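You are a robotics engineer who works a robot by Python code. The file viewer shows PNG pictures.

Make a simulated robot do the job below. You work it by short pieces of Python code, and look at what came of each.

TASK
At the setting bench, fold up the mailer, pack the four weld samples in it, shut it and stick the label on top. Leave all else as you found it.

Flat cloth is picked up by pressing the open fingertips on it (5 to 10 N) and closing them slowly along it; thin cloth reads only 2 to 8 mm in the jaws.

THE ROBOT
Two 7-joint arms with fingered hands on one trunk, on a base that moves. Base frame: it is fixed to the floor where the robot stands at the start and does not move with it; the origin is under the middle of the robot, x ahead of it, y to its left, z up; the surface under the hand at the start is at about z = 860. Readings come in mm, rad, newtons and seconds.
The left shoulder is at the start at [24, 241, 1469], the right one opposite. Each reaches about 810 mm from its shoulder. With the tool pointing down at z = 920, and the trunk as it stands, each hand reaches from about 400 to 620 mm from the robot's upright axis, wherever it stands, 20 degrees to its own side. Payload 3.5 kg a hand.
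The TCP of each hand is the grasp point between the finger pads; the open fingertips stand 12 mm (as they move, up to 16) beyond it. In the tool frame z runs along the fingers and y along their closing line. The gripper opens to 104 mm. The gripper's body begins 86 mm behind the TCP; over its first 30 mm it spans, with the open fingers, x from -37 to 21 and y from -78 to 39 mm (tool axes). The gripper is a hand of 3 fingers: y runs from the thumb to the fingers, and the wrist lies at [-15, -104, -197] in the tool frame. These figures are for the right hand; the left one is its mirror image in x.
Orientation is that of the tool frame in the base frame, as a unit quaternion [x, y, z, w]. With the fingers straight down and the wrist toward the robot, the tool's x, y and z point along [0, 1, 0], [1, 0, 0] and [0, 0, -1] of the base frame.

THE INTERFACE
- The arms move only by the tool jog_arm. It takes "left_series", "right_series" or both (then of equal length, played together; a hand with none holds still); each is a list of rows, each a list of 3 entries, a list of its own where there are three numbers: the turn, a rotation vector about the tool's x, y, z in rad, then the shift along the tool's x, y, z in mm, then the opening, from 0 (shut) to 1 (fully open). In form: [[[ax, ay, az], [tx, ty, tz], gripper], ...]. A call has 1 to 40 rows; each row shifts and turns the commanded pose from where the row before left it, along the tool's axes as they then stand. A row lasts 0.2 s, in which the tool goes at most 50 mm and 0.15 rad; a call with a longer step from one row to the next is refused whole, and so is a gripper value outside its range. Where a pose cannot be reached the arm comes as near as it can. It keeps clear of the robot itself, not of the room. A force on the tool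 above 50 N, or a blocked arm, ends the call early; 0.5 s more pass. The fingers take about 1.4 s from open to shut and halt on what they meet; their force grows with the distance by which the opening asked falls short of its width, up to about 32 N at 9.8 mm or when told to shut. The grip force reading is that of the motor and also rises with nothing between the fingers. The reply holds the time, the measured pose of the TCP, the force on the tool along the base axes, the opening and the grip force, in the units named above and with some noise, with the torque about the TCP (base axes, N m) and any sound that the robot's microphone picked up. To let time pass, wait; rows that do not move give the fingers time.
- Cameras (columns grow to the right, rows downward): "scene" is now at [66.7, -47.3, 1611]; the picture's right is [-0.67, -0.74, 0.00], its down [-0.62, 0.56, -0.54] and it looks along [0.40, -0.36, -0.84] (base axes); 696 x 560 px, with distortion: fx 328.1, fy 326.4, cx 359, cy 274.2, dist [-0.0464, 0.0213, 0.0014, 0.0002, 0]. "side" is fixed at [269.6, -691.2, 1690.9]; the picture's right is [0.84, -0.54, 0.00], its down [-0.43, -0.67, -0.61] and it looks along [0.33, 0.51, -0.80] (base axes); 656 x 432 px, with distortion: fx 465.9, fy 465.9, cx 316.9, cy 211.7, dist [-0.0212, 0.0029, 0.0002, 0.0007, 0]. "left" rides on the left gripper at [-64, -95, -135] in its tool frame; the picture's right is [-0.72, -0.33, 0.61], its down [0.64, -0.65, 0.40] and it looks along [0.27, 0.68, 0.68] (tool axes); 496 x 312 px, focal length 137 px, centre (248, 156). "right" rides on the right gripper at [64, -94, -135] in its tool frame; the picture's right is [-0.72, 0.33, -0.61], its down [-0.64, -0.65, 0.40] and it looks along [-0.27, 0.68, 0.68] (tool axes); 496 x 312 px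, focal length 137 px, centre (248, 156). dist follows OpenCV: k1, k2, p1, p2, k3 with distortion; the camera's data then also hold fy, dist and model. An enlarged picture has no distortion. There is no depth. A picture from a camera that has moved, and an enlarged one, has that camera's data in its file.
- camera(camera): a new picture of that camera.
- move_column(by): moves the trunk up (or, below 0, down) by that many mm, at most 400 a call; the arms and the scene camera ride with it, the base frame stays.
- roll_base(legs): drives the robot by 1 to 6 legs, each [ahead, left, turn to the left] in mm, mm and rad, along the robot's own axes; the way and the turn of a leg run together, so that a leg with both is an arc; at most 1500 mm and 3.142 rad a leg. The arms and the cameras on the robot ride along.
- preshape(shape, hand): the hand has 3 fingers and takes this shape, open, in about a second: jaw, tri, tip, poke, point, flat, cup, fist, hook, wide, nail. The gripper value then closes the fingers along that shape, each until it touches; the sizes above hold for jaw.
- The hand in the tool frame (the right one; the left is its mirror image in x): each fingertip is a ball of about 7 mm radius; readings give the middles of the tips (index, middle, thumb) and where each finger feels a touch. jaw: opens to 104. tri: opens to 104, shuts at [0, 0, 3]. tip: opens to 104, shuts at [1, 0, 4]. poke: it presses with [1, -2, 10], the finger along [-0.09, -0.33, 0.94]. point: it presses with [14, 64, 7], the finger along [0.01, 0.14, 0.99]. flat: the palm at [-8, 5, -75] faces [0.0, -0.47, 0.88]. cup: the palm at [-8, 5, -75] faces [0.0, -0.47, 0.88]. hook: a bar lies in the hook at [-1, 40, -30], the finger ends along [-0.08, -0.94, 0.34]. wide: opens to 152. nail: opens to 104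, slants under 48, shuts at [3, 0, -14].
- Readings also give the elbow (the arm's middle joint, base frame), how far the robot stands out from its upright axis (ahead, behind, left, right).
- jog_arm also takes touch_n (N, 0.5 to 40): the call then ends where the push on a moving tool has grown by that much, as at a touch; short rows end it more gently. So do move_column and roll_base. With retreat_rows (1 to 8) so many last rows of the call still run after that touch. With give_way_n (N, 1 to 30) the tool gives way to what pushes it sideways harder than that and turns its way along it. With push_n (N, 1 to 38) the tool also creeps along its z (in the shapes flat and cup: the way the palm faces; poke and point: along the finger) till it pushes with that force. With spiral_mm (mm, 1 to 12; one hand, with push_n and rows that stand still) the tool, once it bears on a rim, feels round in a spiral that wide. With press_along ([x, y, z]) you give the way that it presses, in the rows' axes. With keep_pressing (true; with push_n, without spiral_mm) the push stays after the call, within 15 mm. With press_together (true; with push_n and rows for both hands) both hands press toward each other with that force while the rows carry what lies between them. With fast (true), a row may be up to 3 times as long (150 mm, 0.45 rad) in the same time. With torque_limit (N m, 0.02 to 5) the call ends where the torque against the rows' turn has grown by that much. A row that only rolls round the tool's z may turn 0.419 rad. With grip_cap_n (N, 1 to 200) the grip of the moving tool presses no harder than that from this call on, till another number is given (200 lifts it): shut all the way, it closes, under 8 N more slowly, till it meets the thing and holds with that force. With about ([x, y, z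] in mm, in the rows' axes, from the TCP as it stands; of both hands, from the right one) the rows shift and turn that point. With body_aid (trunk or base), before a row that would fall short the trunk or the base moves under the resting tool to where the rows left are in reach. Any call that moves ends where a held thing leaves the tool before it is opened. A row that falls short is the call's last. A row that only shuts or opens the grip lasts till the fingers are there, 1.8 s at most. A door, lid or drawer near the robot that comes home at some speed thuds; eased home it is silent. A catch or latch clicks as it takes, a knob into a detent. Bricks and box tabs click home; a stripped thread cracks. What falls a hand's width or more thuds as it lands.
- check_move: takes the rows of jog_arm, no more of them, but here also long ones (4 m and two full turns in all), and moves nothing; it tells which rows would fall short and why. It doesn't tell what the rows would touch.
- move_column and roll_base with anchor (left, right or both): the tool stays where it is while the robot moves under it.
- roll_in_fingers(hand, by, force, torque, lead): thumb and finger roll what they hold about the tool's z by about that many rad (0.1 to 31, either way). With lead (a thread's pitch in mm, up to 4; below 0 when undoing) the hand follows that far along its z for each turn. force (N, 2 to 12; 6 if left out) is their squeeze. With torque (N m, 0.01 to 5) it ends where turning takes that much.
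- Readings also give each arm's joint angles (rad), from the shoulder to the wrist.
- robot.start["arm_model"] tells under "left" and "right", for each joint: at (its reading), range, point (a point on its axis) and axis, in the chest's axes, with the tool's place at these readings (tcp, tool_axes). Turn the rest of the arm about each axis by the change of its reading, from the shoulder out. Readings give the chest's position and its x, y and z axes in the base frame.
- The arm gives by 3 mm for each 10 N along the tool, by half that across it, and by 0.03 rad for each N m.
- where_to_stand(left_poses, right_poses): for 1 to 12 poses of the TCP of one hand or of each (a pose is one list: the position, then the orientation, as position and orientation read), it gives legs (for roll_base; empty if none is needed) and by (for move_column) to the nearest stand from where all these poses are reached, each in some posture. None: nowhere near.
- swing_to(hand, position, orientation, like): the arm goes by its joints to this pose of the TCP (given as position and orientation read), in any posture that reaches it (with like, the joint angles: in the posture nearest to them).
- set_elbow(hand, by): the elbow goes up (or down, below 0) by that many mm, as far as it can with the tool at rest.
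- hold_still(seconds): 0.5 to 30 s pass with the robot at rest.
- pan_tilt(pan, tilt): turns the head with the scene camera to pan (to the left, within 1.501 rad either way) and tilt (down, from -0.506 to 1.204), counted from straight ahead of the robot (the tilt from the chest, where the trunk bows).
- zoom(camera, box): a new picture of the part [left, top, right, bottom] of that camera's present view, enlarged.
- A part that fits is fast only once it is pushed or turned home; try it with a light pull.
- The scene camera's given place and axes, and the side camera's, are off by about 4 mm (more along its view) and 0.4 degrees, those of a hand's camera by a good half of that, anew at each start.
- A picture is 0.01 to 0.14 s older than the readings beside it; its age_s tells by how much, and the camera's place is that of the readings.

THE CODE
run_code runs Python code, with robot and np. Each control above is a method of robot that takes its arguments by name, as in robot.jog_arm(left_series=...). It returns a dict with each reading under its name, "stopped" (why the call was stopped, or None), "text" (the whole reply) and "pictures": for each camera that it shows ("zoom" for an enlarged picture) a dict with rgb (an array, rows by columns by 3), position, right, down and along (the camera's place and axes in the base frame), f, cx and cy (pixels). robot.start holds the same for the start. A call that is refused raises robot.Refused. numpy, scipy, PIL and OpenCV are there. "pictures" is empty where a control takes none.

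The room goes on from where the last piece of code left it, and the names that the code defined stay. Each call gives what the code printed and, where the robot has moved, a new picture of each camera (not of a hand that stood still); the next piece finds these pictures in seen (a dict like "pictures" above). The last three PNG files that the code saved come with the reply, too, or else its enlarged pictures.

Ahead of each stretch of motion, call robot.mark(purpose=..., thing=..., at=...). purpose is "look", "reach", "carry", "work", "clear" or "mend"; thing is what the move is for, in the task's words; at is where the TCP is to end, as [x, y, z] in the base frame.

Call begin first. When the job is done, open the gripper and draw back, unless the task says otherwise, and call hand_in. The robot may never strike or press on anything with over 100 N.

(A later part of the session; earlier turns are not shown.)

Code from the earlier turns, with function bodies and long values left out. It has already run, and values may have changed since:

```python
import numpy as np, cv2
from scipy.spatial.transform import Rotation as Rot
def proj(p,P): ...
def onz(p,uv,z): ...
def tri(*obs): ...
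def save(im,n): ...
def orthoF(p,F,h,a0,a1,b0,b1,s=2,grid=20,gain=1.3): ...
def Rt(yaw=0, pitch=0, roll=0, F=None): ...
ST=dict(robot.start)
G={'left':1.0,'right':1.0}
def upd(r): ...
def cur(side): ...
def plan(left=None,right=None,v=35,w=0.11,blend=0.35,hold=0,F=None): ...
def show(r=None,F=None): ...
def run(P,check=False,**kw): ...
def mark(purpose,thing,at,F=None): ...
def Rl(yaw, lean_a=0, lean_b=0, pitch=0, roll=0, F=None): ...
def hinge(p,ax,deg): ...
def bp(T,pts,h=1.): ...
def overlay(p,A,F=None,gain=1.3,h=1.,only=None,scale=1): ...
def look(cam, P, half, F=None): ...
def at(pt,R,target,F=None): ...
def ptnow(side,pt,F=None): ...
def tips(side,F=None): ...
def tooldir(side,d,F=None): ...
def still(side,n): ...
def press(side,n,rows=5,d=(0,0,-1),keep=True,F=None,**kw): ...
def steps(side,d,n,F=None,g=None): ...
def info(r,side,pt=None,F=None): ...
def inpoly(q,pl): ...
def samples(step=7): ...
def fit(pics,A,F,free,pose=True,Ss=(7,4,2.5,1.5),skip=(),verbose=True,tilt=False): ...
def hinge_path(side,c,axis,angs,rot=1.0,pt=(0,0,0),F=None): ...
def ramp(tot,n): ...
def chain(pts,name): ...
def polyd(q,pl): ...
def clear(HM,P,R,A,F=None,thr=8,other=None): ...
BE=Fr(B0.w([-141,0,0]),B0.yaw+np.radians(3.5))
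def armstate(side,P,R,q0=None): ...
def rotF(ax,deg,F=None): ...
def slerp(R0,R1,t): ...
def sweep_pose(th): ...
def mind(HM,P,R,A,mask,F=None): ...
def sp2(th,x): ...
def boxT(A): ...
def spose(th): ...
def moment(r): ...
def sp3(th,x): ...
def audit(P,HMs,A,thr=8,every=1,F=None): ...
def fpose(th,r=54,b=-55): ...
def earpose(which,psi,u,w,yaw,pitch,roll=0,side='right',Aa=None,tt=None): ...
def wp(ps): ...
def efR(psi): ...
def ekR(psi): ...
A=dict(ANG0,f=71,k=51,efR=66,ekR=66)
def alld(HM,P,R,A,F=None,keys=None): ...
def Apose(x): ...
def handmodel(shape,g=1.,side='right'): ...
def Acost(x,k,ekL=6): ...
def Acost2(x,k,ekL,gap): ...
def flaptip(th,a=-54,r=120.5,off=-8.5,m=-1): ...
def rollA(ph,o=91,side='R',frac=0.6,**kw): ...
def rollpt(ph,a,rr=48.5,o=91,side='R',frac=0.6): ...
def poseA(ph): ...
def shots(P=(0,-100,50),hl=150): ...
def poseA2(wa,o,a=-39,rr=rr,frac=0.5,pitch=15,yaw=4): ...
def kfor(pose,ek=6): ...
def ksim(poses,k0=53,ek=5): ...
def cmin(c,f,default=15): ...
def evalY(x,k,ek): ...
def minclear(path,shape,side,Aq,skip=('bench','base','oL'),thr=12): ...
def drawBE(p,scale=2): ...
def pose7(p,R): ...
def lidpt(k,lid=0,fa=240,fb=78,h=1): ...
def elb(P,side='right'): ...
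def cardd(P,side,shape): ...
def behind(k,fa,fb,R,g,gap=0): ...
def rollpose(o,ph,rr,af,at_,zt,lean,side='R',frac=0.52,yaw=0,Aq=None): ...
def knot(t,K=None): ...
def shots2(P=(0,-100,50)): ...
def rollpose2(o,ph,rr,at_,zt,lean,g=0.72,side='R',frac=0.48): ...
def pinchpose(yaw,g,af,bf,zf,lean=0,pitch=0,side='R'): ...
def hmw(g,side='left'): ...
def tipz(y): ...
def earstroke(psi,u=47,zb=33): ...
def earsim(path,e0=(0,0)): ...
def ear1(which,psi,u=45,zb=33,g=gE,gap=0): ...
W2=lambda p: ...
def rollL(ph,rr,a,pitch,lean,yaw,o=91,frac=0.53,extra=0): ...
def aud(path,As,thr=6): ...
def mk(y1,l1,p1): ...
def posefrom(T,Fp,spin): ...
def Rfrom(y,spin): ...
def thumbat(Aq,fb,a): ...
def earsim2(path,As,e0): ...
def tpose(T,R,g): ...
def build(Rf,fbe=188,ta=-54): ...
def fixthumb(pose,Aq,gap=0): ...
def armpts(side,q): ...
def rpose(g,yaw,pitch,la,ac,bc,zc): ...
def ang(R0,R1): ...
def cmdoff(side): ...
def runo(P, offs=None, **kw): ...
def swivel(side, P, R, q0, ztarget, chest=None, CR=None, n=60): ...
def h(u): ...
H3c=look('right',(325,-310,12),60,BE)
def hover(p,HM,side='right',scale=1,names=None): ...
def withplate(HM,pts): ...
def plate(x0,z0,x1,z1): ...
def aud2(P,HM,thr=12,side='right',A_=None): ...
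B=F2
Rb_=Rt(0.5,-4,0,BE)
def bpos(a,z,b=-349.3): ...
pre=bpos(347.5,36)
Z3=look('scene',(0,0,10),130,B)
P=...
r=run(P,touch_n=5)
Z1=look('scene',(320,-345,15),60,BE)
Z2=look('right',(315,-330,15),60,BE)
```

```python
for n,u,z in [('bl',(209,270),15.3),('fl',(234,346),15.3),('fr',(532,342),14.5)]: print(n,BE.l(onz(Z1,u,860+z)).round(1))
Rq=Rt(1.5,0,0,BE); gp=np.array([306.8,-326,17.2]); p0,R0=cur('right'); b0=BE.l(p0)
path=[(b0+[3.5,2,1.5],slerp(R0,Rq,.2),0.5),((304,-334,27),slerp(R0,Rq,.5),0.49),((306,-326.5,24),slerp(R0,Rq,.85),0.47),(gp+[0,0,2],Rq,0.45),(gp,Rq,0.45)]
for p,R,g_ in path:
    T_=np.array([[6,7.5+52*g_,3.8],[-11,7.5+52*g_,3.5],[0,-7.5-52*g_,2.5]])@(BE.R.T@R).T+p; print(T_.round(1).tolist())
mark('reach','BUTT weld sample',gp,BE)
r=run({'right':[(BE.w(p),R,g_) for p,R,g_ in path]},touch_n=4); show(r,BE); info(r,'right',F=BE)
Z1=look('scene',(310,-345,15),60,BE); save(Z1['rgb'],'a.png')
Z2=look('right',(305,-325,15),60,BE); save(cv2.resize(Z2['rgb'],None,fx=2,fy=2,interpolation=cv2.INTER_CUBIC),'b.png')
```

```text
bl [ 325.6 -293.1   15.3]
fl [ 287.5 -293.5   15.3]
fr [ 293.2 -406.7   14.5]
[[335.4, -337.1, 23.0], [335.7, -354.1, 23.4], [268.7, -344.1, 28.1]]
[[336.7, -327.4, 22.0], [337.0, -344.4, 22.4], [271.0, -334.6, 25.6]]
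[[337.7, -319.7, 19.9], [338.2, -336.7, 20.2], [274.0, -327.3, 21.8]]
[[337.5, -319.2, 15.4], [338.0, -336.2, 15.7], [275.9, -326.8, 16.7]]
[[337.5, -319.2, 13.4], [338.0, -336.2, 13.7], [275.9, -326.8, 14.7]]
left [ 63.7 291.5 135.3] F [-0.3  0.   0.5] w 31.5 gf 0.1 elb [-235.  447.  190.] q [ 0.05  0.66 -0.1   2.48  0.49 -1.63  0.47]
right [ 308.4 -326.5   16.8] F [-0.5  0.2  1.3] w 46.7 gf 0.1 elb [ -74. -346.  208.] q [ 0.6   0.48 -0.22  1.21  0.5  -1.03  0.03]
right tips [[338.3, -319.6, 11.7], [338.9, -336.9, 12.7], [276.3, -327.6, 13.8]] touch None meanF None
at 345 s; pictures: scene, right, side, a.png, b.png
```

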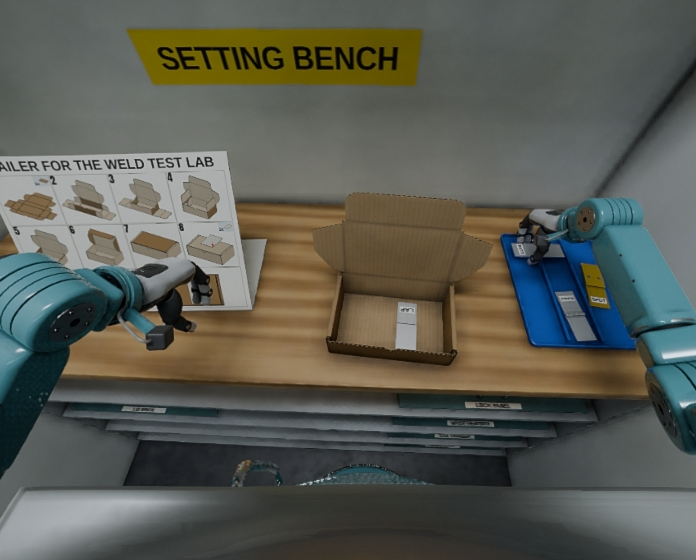

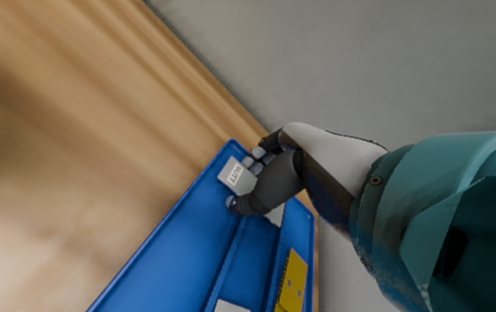

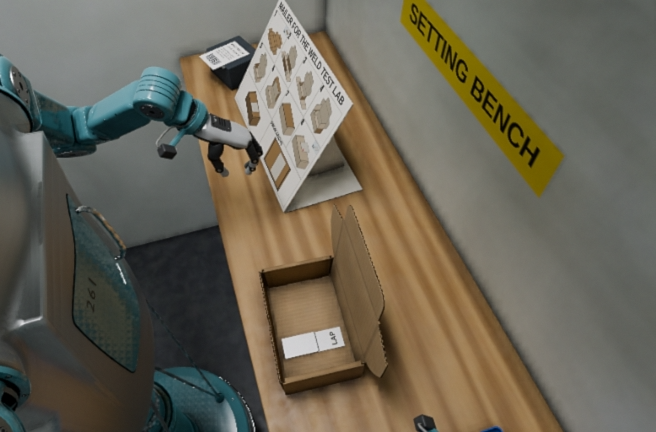

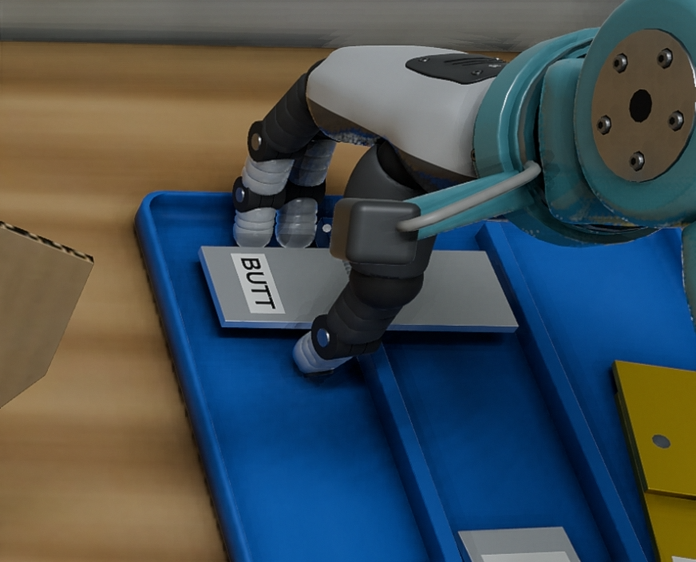

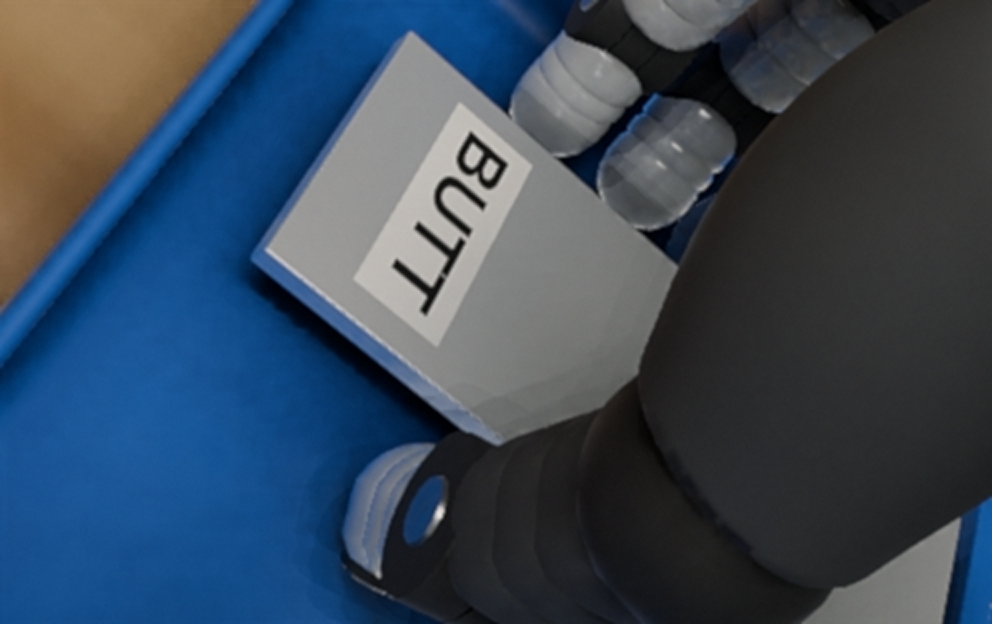

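```python
G['right']=0.0
r=upd(robot.jog_arm(right_series=[[[0,0,0],tooldir('right',(-0.5,0,1.0),BE),0.45]]+still('right',2),grip_cap_n=18)); show(r,BE); info(r,'right',F=BE)
if 30<ST['right_gripper_width']<42:
    mark('carry','BUTT weld sample',(-22,30,16))
    p0,R0=cur('right')
    r=run({'right':[(p0+BE.R@np.array([-z*0.15,0,z]),R0,0.0) for z in (4,12,24,36)]}); show(r,BE); info(r,'right',F=BE)
tp=BE.l(cur('right')[0])
Z1=look('scene',tp+[10,-15,0],75,BE); save(Z1['rgb'],'a.png')
Z2=look('right',tp+[5,-10,0],70,BE); save(cv2.resize(Z2['rgb'],None,fx=2,fy=2,interpolation=cv2.INTER_CUBIC),'b.png')
```

```text
left_mean force: [-0.08, 0.0, -0.05]
   right_mean force: [0.2, -0.03, -0.14]
   right_touch: [[5.9, 18.2, 3.5], [-10.7, 18.0, 4.0], [0.5, -19.9, 2.4]]
left [ 63.7 291.4 135.3] F [-0.8 -0.3  0.3] w 31.5 gf 0.0 elb [-235.  447.  190.] q [ 0.05  0.66 -0.1   2.48  0.49 -1.63  0.47]
right [ 307.6 -327.7   18.3] F [ 0.6 -0.6 -0.5] w 32.0 gf 18.3 elb [ -76. -347.  207.] q [ 0.59  0.48 -0.22  1.22  0.5  -1.04  0.03]
right tips [[330.6, -321.0, 14.2], [330.4, -338.7, 14.3], [282.5, -328.5, 15.6]] touch [[5.9, 18.2, 3.5], [-10.7, 18.0, 4.0], [0.5, -19.9, 2.4]] meanF [ 0.2   0.02 -0.14] 
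   right_touch: [[6.0, 3.8, -0.4], [-11.5, 5.1, 1.4], [2.5, -0.4, 0.4]]
left [ 63.8 291.5 135.3] F [-0.2 -0.3  0.2] w 31.5 gf 0.1 elb [-235.  447.  190.] q [ 0.05  0.66 -0.1   2.48  0.49 -1.63  0.47]
right [ 302. -328.   52.] F [-0.2  0.   0. ] w 15.1 gf 17.9 elb [ -77. -356.  212.] q [ 0.59  0.51 -0.2   1.34  0.51 -1.15  0.07]
right tips [[309.8, -322.3, 51.6], [313.4, -337.6, 50.4], [296.9, -327.5, 52.9]] touch [[6.0, 3.8, -0.4], [-11.5, 5.1, 1.4], [2.5, -0.4, 0.4]] meanF None
at 348 s; pictures: scene, right, side, a.png, b.png
```

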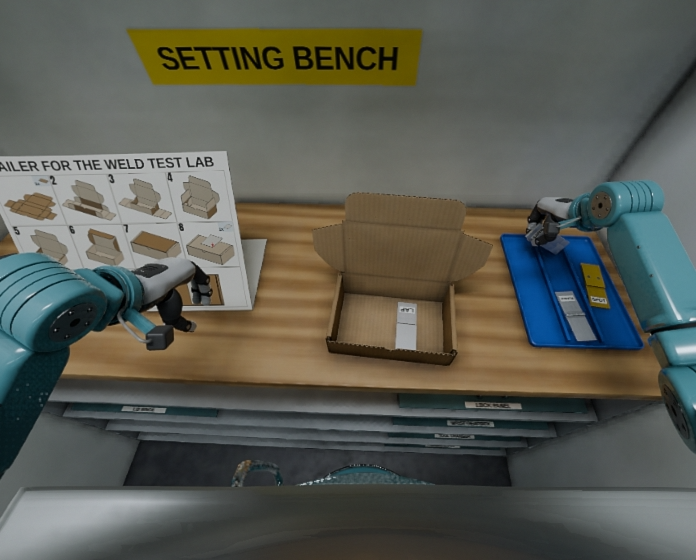

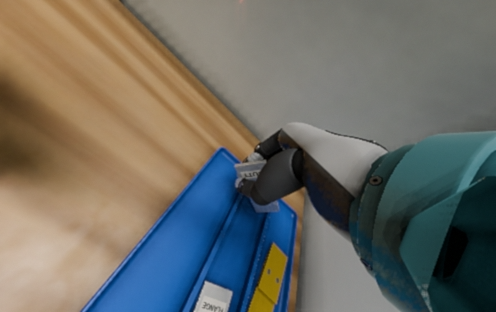

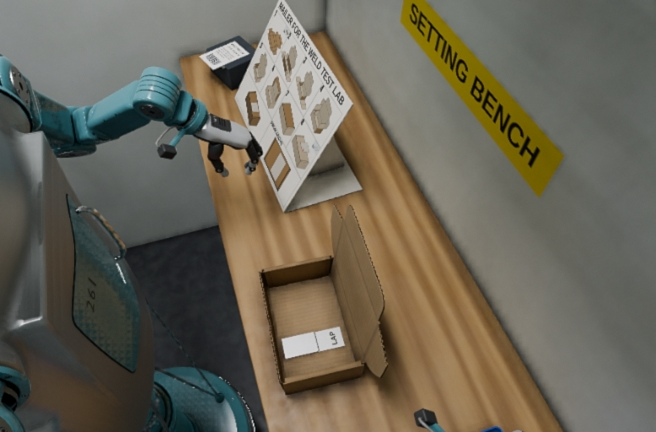

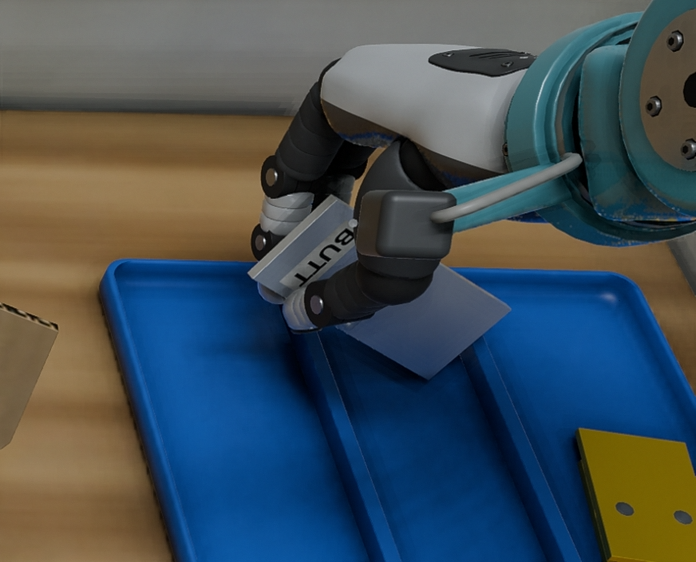

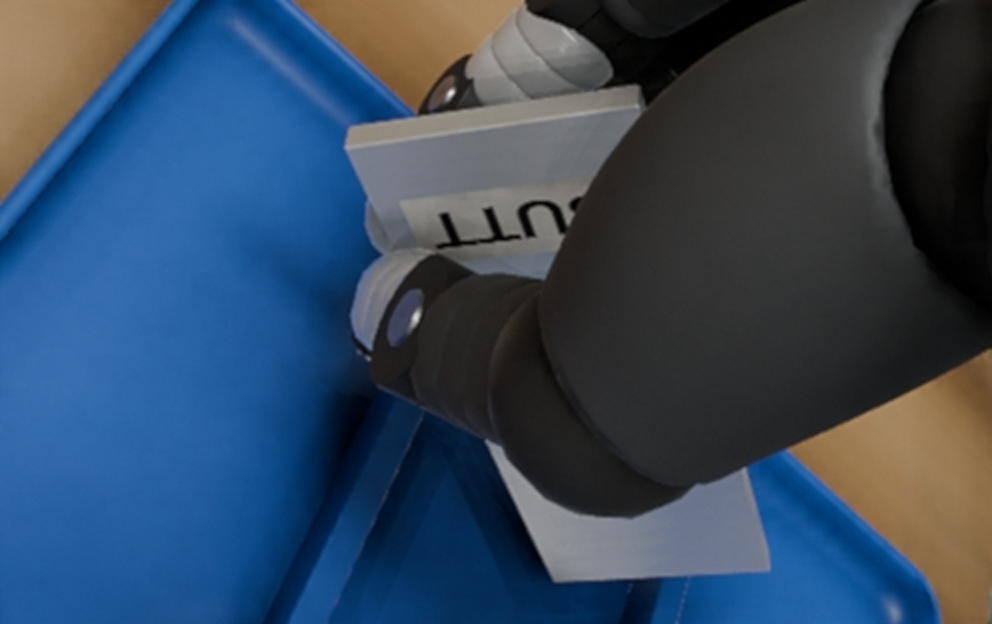

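```python
p0,R0=cur('right'); CB={}
for n,obs in [('LT',[(Z2,h((641,101))),(Z1,(336,199))]),('LB',[(Z2,h((346,147))),(Z1,(251,276))]),('RB',[(Z2,h((554,581))),(Z1,(427,379))]),('RT',[(Z2,h((770,571))),(Z1,(511,309))])]:
    X,res=tri(*obs); CB[n]=R0.T@(X-p0); print(n,BE.l(X).round(1),res,'tool',CB[n].round(1))
from scipy.optimize import least_squares
obsP={'LT':((641,101),(336,199)),'LB':((346,147),(251,276)),'RB':((554,581),(427,379)),'RT':((770,571),(511,309))}
loc={'LT':(0,37.5,0),'LB':(0,0,0),'RB':(111,0,0),'RT':(111,37.5,0)}
def res_(v):
    Rm=Rot.from_rotvec(v[3:6]).as_matrix(); o=[]
    for n,(u2,u1) in obsP.items():
        X=p0+R0@(v[:3]+Rm@np.array(loc[n],float)); o+=list((proj(Z2,X)-h(u2))*0.7)+list(proj(Z1,X)-u1-v[6:8])
    return np.r_[o,v[6:8]*0.5]
ex=CB['RB']-CB['LB']; ex/=np.linalg.norm(ex); ey=CB['LT']-CB['LB']; ey-=ex*(ex@ey); ey/=np.linalg.norm(ey)
s=least_squares(res_,np.r_[CB['LB'],Rot.from_matrix(np.c_[ex,ey,np.cross(ex,ey)]).as_rotvec(),0,0]); print(s.fun.round(1))
Rm=Rot.from_rotvec(s.x[3:6]).as_matrix(); PO=s.x[:3]
for n in loc: t=PO+Rm@np.array(loc[n],float); print(n,'tool',t.round(1),'BE',BE.l(p0+R0@t).round(1))
print('axes',Rm.T.round(2))
for t in ST['right_touch']: print('touch in plate',(Rm.T@(np.array(t)-PO)).round(1))
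```

```text
LT [ 311.1 -321.1   95.9] [0.4 0.4] tool [  6.5   9.1 -44. ]
LB [ 304.2 -303.2   62.2] [0.3 0.3] tool [ 24.7   2.9 -10.3]
RB [ 306.4 -394.9    4.3] [0.5 0.5] tool [-66.8   2.8  47.9]
RT [ 314.4 -412.7   37.1] [0.5 0.5] tool [-85.   10.   15.1]
[ 0.1  0.8 -0.2 -0.6 -0.1 -1.1  0.4  0.7 -0.  -0.1  0.5 -0.1 -0.7  0.  -0.  -0.2  1.2 -0.3]
LT tool [  6.2   9.  -44.2] BE [ 311.  -321.4   96.2]
LB tool [ 26.    0.2 -13.6] BE [ 301.5 -302.    65.5]
RB tool [-66.9   2.4  47.2] BE [ 306.1 -394.9    5.1]
RT tool [-86.7  11.2  16.6] BE [ 315.6 -414.4   35.7]
axes [[-0.84  0.02  0.55]
 [-0.53  0.23 -0.82]
 [-0.14 -0.97 -0.19]]
touch in plate [24.   0.6 -3.1]
touch in plate [39.7  8.7 -2.1]
touch in plate [27.3  0.8  1.4]
at 348 s; pictures: none, as the robot has not moved
```

```python
mark('mend','BUTT weld sample',(302,-328,22),BE)
p0,R0=cur('right')
P={'right':[(p0+[0,0,-z],R0,0.0) for z in (4,9,14,19,23,26,28.5,30.5)]}
r=run(P,touch_n=2.5); show(r,BE); info(r,'right',F=BE)
tp=BE.l(cur('right')[0])
Z1=look('scene',tp+[5,-25,5],75,BE); save(Z1['rgb'],'a.png')
Z2=look('right',tp+[5,-20,5],75,BE); save(cv2.resize(Z2['rgb'],None,fx=2,fy=2,interpolation=cv2.INTER_CUBIC),'b.png')
```

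```text
right_touch: [[6.4, 2.9, 2.7], [-10.2, 3.2, 2.4], [0.6, -1.2, 1.6]]
left [ 63.7 291.6 135.3] F [ 0.3 -0.3 -0.7] w 31.5 gf 0.1 elb [-235.  447.  190.] q [ 0.05  0.66 -0.1   2.48  0.49 -1.63  0.47]
right [ 302.  -326.1   23.7] F [-0.4 -0.   0.6] w 6.9 gf 17.9 elb [ -81. -349.  208.] q [ 0.57  0.49 -0.21  1.26  0.51 -1.06  0.05]
right tips [[309.5, -319.7, 20.9], [310.7, -336.1, 20.6], [297.2, -325.5, 23.1]] touch [[6.4, 2.9, 2.7], [-10.2, 3.2, 2.4], [0.6, -1.2, 1.6]] meanF None
at 350 s; pictures: scene, right, side, a.png, b.png
```

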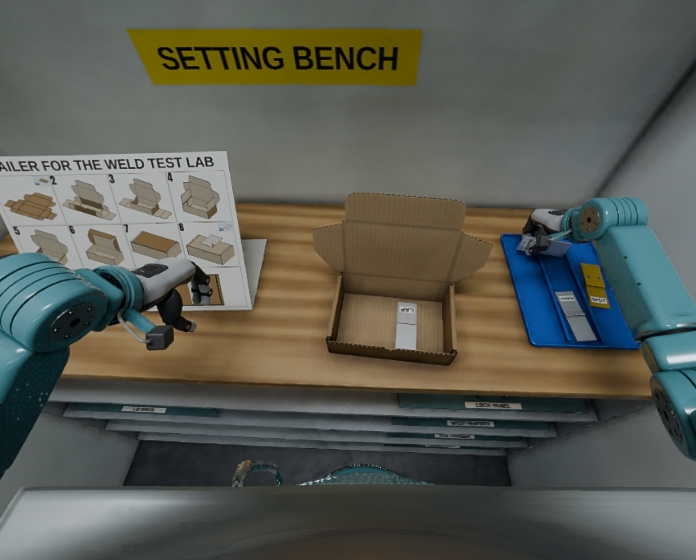

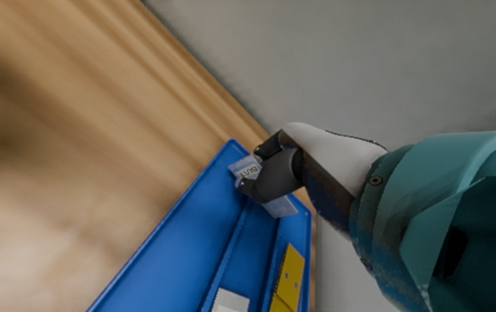

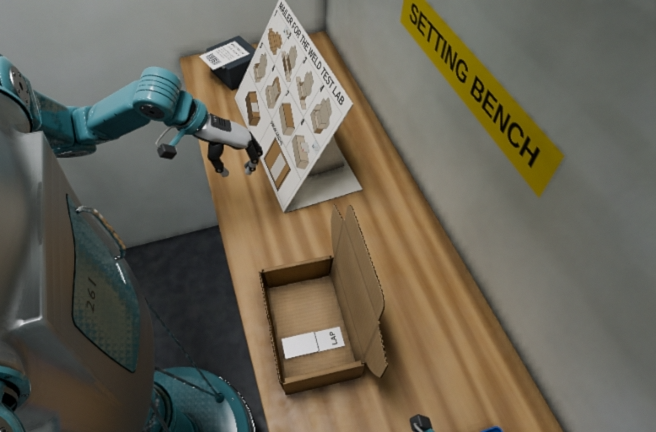

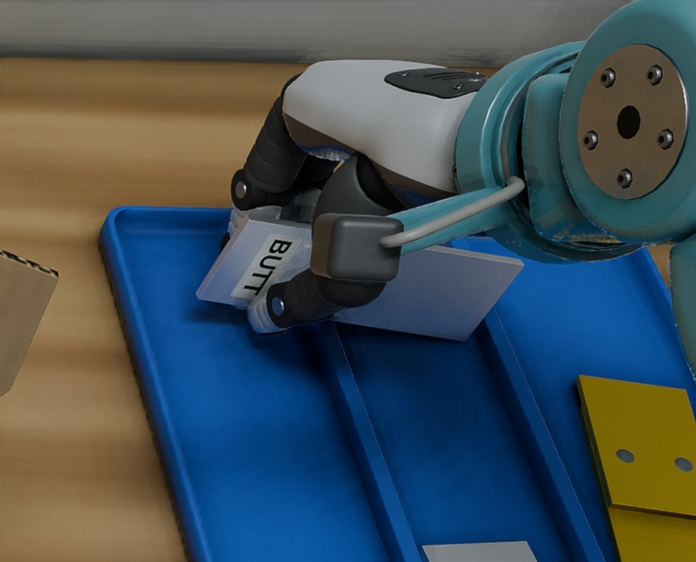

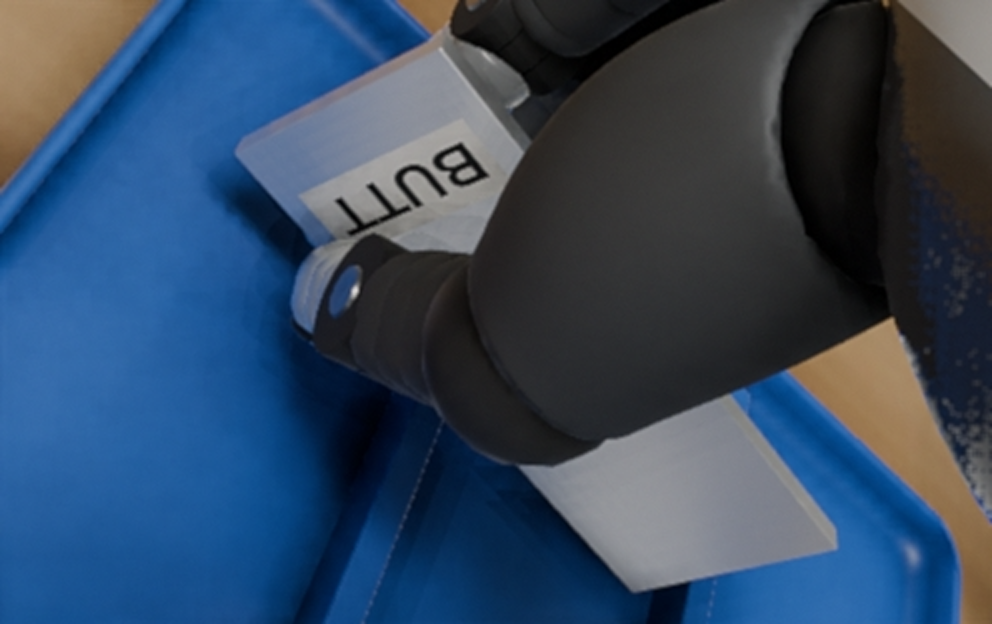

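```python
def platefit(obsP,pa,pb,loc,v0=None):
    # obsP: name -> (pixel in pa (hand cam, 2x picture) or None, pixel in pb or None); returns origin, axes in the tool frame
    p0,R0=cur('right')
    def res_(v):
        Rm=Rot.from_rotvec(v[3:6]).as_matrix(); o=[]
        for n,(u2,u1) in obsP.items():
            X=p0+R0@(v[:3]+Rm@np.array(loc[n],float))
            if u2: o+=list((proj(pa,X)-h(u2))*0.7)
            if u1: o+=list(proj(pb,X)-u1-v[6:8])
        return np.r_[o,(v[6:8]-[-3,0])*0.7]
    s=least_squares(res_,v0); Rm=Rot.from_rotvec(s.x[3:6]).as_matrix(); print('res',s.fun.round(1))
    for n in loc: t=s.x[:3]+Rm@np.array(loc[n],float); print(n,'tool',t.round(1),'BE',BE.l(p0+R0@t).round(1))
    print('axes',Rm.T.round(2).tolist())
    for t in ST['right_touch'] or []:
        if t is not None: print('touch in plate',(Rm.T@(np.array(t)-s.x[:3])).round(1))
    return s.x
vB=platefit({'LT':((441,50),(249,219)),'LB':((235,153),(197,296)),'RB':((633,591),(466,340)),'RT':((837,547),(524,263))},Z2,Z1,loc,s.x)
```

```text
res [-0.7 -0.6 -0.1 -0.9 -0.3 -0.4  0.9  1.  -0.2 -0.8 -0.  -0.4 -1.3 -0.2  1.7  0.4  3.5  0.2]
LT tool [ 20.1   8.7 -35.1] BE [ 310.2 -305.9   58.8]
LB tool [26.8  1.5  1.1] BE [ 302.8 -299.3   22.7]
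RB tool [-82.4  -3.6  20.3] BE [ 300.8 -408.6    3.2]
RT tool [-89.1   3.6 -15.9] BE [ 308.2 -415.1   39.4]
axes [[-0.98, -0.05, 0.17], [-0.18, 0.19, -0.97], [0.01, -0.98, -0.2]]
touch in plate [20.3  2.4 -1.9]
touch in plate [36.5  5.7 -2.3]
touch in plate [26.   3.7  2.3]
at 350 s; pictures: none, as the robot has not moved
```

```python
p0,R0=cur('right')
mark('mend','BUTT weld sample',(303,-354,40),BE)
P={'right':[(p0+BE.R@np.array(d,float),R0,0.075) for d in ((0,0,0),(0.3,0,7),(0.8,-4,14),(1,-14,16.5),(1,-23,16.5),(1,-28,16.5))]}
r=run(P); show(r,BE); info(r,'right',F=BE)
tp=BE.l(cur('right')[0])
Z1=look('scene',tp+[5,0,-5],75,BE); save(Z1['rgb'],'a.png')
Z2=look('right',tp+[5,0,-5],75,BE); save(cv2.resize(Z2['rgb'],None,fx=2,fy=2,interpolation=cv2.INTER_CUBIC),'b.png')
```

```text
right_touch: [[6.8, 3.6, 1.8], [-11.1, 2.6, 1.7], [1.4, -1.4, 2.1]]
left [ 63.7 291.5 135.3] F [-0.3  0.1  0.4] w 31.5 gf 0.1 elb [-235.  447.  190.] q [ 0.05  0.66 -0.1   2.48  0.49 -1.63  0.47]
right [ 303.5 -354.    39.6] F [-0.2  0.6 -0.6] w 10.1 gf 1.0 elb [ -81. -363.  218.] q [ 0.6   0.54 -0.18  1.25  0.57 -1.09 -0.01]
right tips [[311.0, -347.5, 36.8], [313.8, -364.8, 35.9], [297.0, -353.4, 39.7]] touch [[6.8, 3.6, 1.8], [-11.1, 2.6, 1.7], [1.4, -1.4, 2.1]] meanF None
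at 352 s; pictures: scene, right, side, a.png, b.png
```

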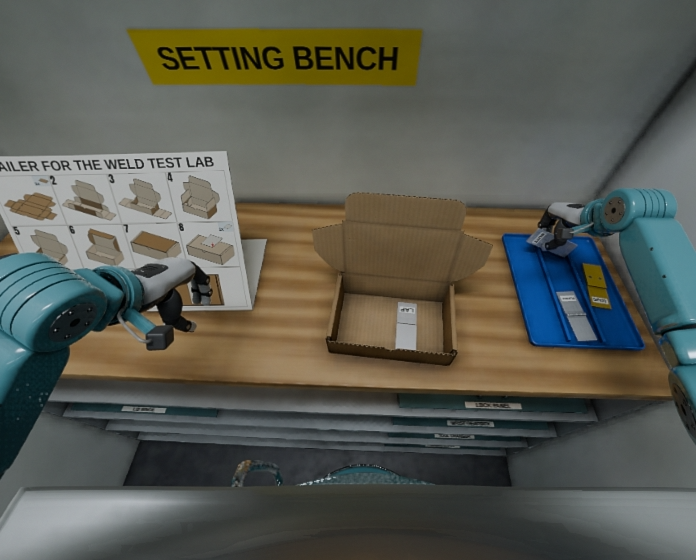

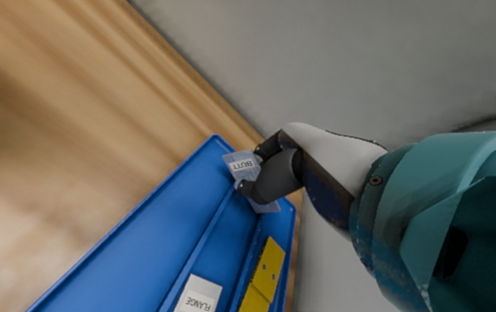

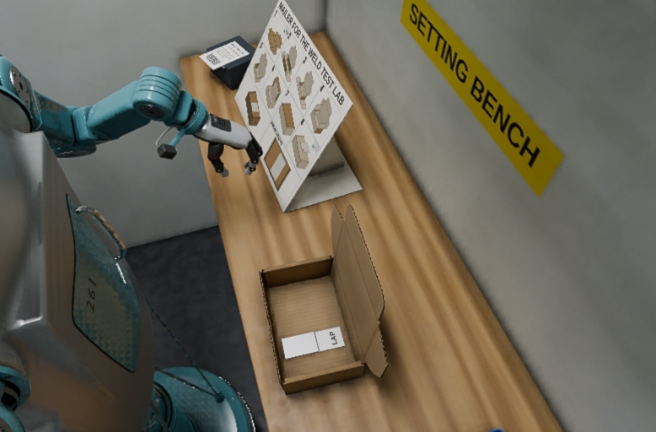

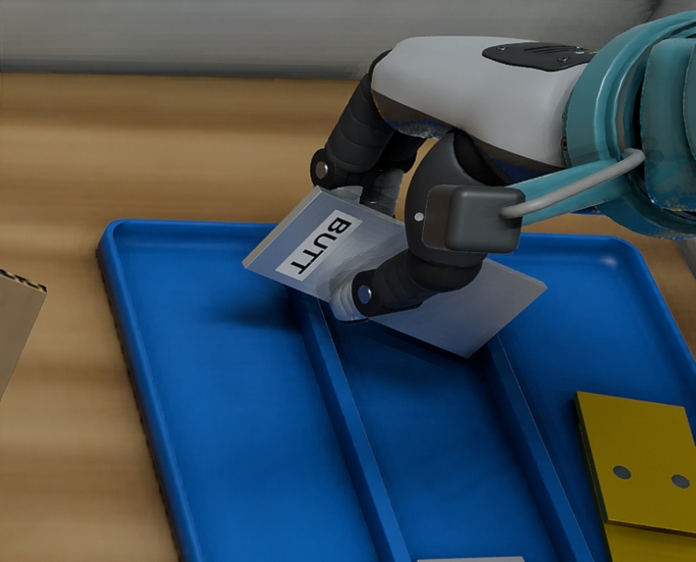

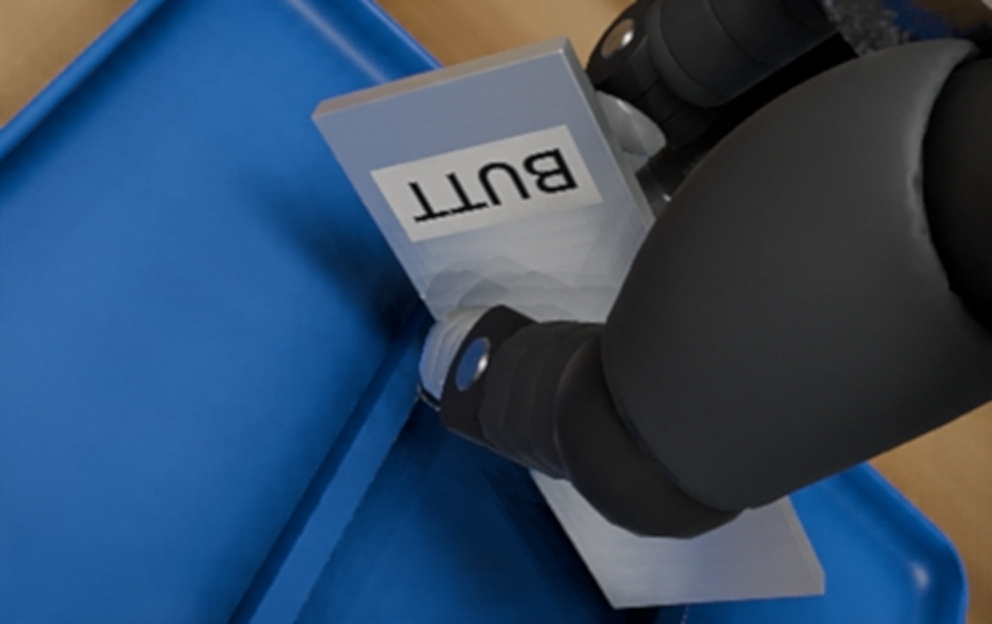

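```python
vB=platefit({'LT':((563,50),(321,191)),'LB':((312,117),(245,267)),'RB':((614,607),(467,358)),'RT':((824,594),(547,288))},Z2,Z1,loc,vB)
T5=look('scene',(200,-400,8),150,BE)
save(orthoF(T5,BE,5,60,380,-540,-260,s=2.5),'a.png')
```

```text
res [-0.1  0.2  0.1 -0.4 -0.2 -0.3  0.1  0.2 -0.1 -0.5  0.4  0.1 -0.9 -0.4  0.6 -0.   1.7 -0.1]
LT tool [ 28.3   7.5 -41.9] BE [ 310.4 -325.6   81.5]
LB tool [43.4  1.2 -8.1] BE [ 303.5 -310.6   47.9]
RB tool [-58.2  -6.   36.1] BE [ 299.1 -412.1    3.4]
RT tool [-73.3   0.4   2.3] BE [ 306.  -427.2   37. ]
axes [[-0.92, -0.06, 0.4], [-0.4, 0.17, -0.9], [-0.01, -0.98, -0.18]]
touch in plate [37.3  6.2 -3.8]
touch in plate [53.7 13.4 -2.7]
touch in plate [42.7  7.3  1.1]
at 352 s; pictures: a.png
```

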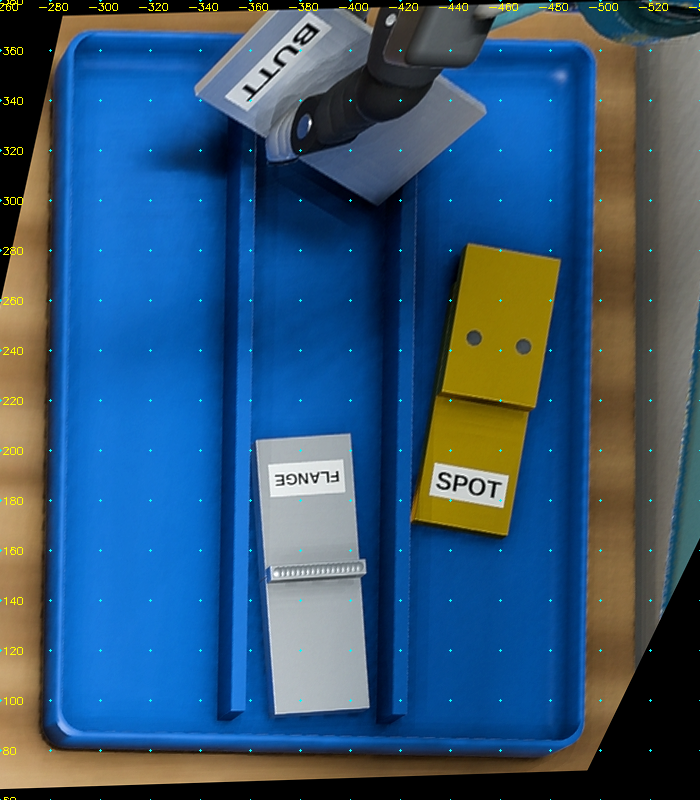

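```python
G['right']=0.0
r=upd(robot.jog_arm(right_series=[[[0,0,0],tooldir('right',(0,1.5,0),BE),0.0]]+still('right',1),grip_cap_n=25)); info(r,'right',F=BE)
p0,R0=cur('right'); b0=BE.l(p0)
mark('carry','BUTT weld sample',(-10,12,16))
R1=Rl(4,0,-6,0,F=BE)
P=plan(right=[(b0+[0,2,14],R0,0),(b0+[-25,8,45],R0,0)],v=18,F=BE)
r=run(P); show(r,BE); info(r,'right',F=BE)
tp=BE.l(cur('right')[0])
Z1=look('scene',tp+[5,-10,-5],75,BE); save(Z1['rgb'],'a.png')
Z2=look('right',tp+[5,-10,-5],80,BE); save(cv2.resize(Z2['rgb'],None,fx=2,fy=2,interpolation=cv2.INTER_CUBIC),'b.png')
```

```text
right tips [[307.7, -343.9, 36.8], [312.0, -363.4, 36.4], [296.1, -353.2, 40.3]] touch [[8.9, 2.7, 1.9], [-10.8, 4.7, 1.5], [0.2, -0.4, 0.9]] meanF None 
   right_touch: [[7.9, 1.4, 2.0], [-12.1, 2.7, 1.7], [0.6, -1.1, 2.5]]
left [ 63.8 291.5 135.2] F [1.  0.4 0. ] w 31.5 gf 0.0 elb [-235.  447.  190.] q [ 0.05  0.66 -0.1   2.48  0.49 -1.63  0.47]
right [ 277.3 -344.7   83.9] F [-0.   0.4 -1.1] w 5.3 gf 25.2 elb [ -99. -379.  215.] q [ 0.53  0.6  -0.15  1.5   0.58 -1.25  0.09]
right tips [[283.1, -336.8, 81.1], [285.5, -356.3, 81.1], [270.9, -344.9, 83.7]] touch [[7.9, 1.4, 2.0], [-12.1, 2.7, 1.7], [0.6, -1.1, 2.5]] meanF None
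at 354 s; pictures: scene, right, side, a.png, b.png
```

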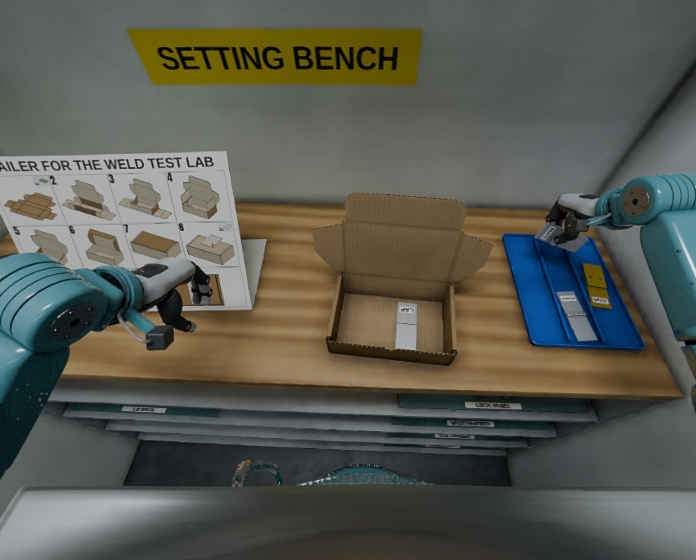

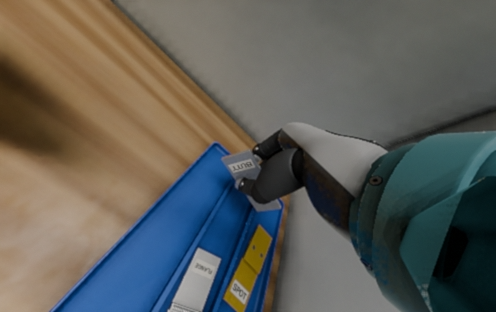

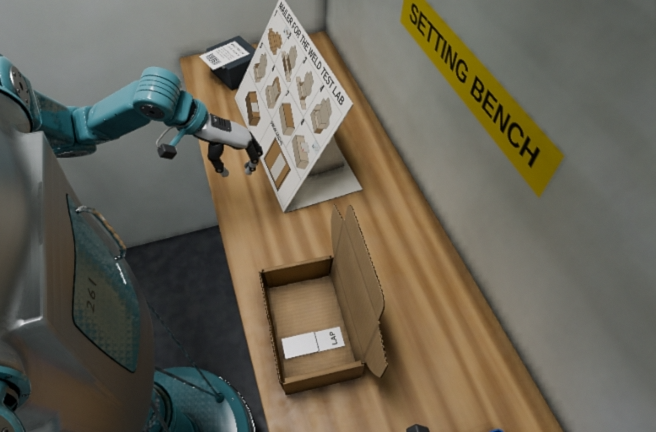

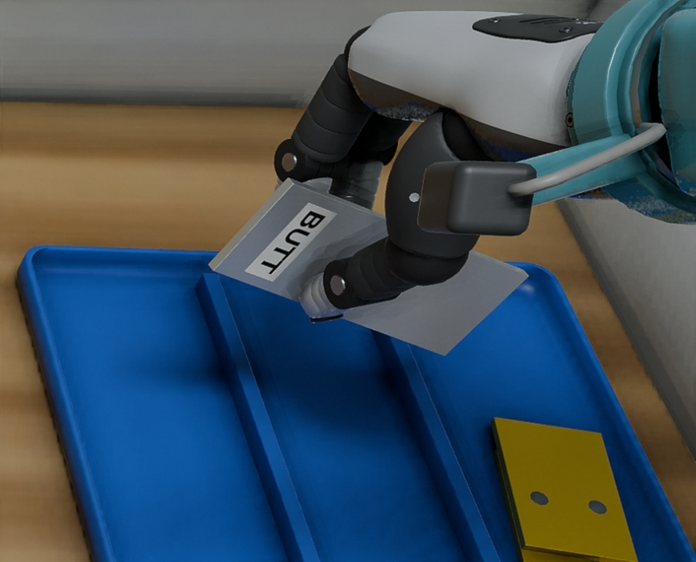

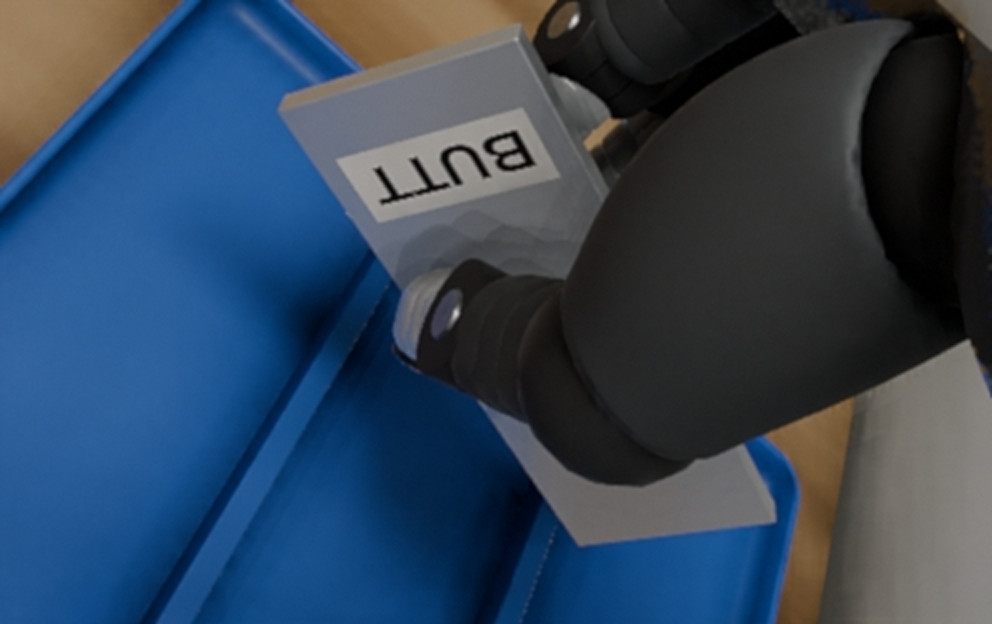

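```python
vB=platefit({'LT':((514,38),(292,184)),'LB':((279,110),(211,269)),'RB':((580,546),(446,355)),'RT':((776,522),(528,277))},Z2,Z1,loc,vB)
Rm=Rot.from_rotvec(vB[3:6]).as_matrix(); PO=vB[:3]
ptsB=[PO+Rm@np.array((x,y,0.)) for x in np.linspace(0,111,9) for y in (0,19,37.5)]
HMp=withplate(handmodel('jaw',.0),ptsB)
best=None
def lev(v):
    Rb=B.R.T@Rl(v[0],v[1],0,0); e=Rb@Rm[:,0]; return [e[1],e[2]]
s2=least_squares(lev,[90,20]); print(s2.x)
Rp=Rl(s2.x[0],s2.x[1],0,0)
mid=PO+Rm@np.array([55.5,0,0]); pp=at(mid,Rp,(1,12,4)); print(pp)
p0,R0=cur('right')
P=plan(right=[(B.l(BE.w((205,-315,118))),slerp(R0,Rp,.15),0),((-10,-185,125),slerp(R0,Rp,.58),0),((-16,-5,112),Rp,0),(pp+[-1,0,45],Rp,0),(pp+[0,0,8],Rp,0)],v=36,w=0.12)
aud2(P,HMp,thr=14)
```

```text
res [-0.3  0.1 -0.4 -0.6  0.  -0.5  0.7  0.6 -0.7 -1.5  0.1  0.6 -2.2 -0.9  2.2 -0.4  3.7  0.3]
LT tool [ 25.9   8.9 -38.9] BE [ 285.6 -318.7  122.9]
LB tool [40.2  1.2 -5.1] BE [ 277.4 -304.5   89.2]
RB tool [-62.2  -1.4  37.6] BE [ 277.7 -406.7   46. ]
RT tool [-76.5   6.4   3.8] BE [ 285.9 -420.9   79.6]
axes [[-0.92, -0.02, 0.38], [-0.38, 0.21, -0.9], [-0.06, -0.98, -0.2]]
touch in plate [32.5  6.   0.3]
touch in plate [50.9 14.1  0.2]
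touch in plate [39.5  7.8  3. ]
[91.4081 22.6249]
[-15.4039  11.8341  14.7952]
[ 174. -307.   90.] 0 [ 0.48  0.62 -0.13  1.59  0.6  -1.27  0.09] [-109. -386.  214.] {}
[ 147. -299.  102.] 0 [ 0.4   0.66 -0.11  1.74  0.65 -1.3   0.07] [-130. -398.  212.] {}
[ 116. -287.  115.] 0 [ 0.3   0.71 -0.07  1.9   0.7  -1.32  0.05] [-153. -411.  212.] {}
[  91. -269.  119.] 0 [ 0.23  0.74 -0.06  2.02  0.74 -1.31  0.01] [-170. -418.  212.] {}
[  68. -251.  121.] 0 [ 0.16  0.76 -0.07  2.11  0.76 -1.29 -0.04] [-184. -423.  213.] {}
[  46. -232.  122.] 0 [ 0.11  0.78 -0.08  2.2   0.78 -1.27 -0.09] [-196. -427.  214.] {}
[  24. -213.  123.] 0 [ 0.07  0.79 -0.1   2.28  0.79 -1.26 -0.14] [-204. -430.  216.] {}
[   6. -191.  123.] 0 [ 0.06  0.8  -0.15  2.34  0.79 -1.25 -0.19] [-206. -430.  215.] {}
[  -6. -165.  123.] 0 [ 0.1   0.78 -0.23  2.37  0.77 -1.26 -0.25] [-199. -425.  211.] {}
[ -12. -135.  121.] 0 [ 0.17  0.74 -0.34  2.37  0.75 -1.28 -0.3 ] [-183. -413.  204.] {}
[ -13. -101.  119.] 0 [ 0.26  0.67 -0.46  2.34  0.72 -1.31 -0.37] [-163. -395.  195.] {}
[-14. -68. 117.] 0 [ 0.34  0.6  -0.57  2.3   0.7  -1.33 -0.44] [-142. -375.  189.] {}
[-15. -34. 114.] 0 [ 0.42  0.53 -0.66  2.25  0.69 -1.34 -0.51] [-123. -353.  185.] {}
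[-16.  -3. 102.] 0 [ 0.46  0.46 -0.75  2.17  0.67 -1.33 -0.59] [-110. -332.  180.] {}
[-16.   9.  69.] 0 [ 0.42  0.43 -0.79  2.09  0.61 -1.24 -0.63] [-120. -324.  172.] {'PLATE/k': 13.8}
[-16.  12.  39.] 0 [ 0.38  0.43 -0.81  2.01  0.59 -1.15 -0.66] [-130. -321.  167.] {'PLATE/f': 11.8, 'PLATE/k': 10.5, 'PLATE/lid': 14.0}
[-15.  12.  23.] 0 [ 0.37  0.43 -0.82  1.97  0.58 -1.1  -0.69] [-135. -321.  164.] {'PLATE/base': 8.5, 'PLATE/bench': 10.5, 'PLATE/f': 10.6, 'PLATE/k': 8.5, 'index/base': 11.0, 'index/bench': 13.0, 'indextip/base': 7.7, 'indextip/bench': 9.7, 'middletip/base': 13.8, 'thumbtip/base': 11.1, 'thumbtip/bench': 13.1}
at 354 s; pictures: none, as the robot has not moved
```

```python
P=plan(right=[(B.l(BE.w((205,-300,118))),Rl(16,0,0,0),0),((0,-175,125),Rl(48,2,0,0),0),((-16,-20,122),Rl(85,14,0,0),0),(pp+[-1,0,55],Rp,0),(pp+[0,0,8],Rp,0)],v=38,w=0.12)
E=elb(P); mc=min([min([v for k,v in clear(HMp,p,R,A,thr=20).items() if 'base' not in k and 'bench' not in k]+[20]) for p,R,g_ in P['right']]); print(E[:,1].min(),mc)
if E[:,1].min()>-425 and mc>6:
    r=run(P); show(r); info(r,'right')
    Z1=look('scene',(0,10,20),110,B); save(Z1['rgb'],'a.png')
    Z2=look('right',(0,10,15),100,B); save(cv2.resize(Z2['rgb'],None,fx=2,fy=2,interpolation=cv2.INTER_CUBIC),'b.png')
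    save(look('side',(0,10,20),100,B)['rgb'],'c.png')
```

```text
-412.2677059816603 8.5
   right_touch: [[7.3, 5.9, 2.9], [-7.7, -1.3, -0.3], [7.4, 1.0, 0.9]]
left [-79.9 303.6 135.4] F [ 0.6  0.1 -0.2] w 31.5 gf 0.0 elb [-391.  433.  190.] q [ 0.05  0.66 -0.09  2.48  0.49 -1.63  0.47]
right [-14.7  12.2  20.9] F [0.8 0.5 0.3] w 2.6 gf 25.4 elb [-224. -322.  166.] q [ 0.37  0.43 -0.83  1.96  0.57 -1.09 -0.67]
right tips [[-17.6, 21.8, 15.2], [-6.3, 15.8, 23.7], [-22.8, 8.8, 17.1]] touch [[7.3, 5.9, 2.9], [-7.7, -1.3, -0.3], [7.4, 1.0, 0.9]] meanF None
at 358 s; pictures: scene, right, side, a.png, b.png, c.png
```

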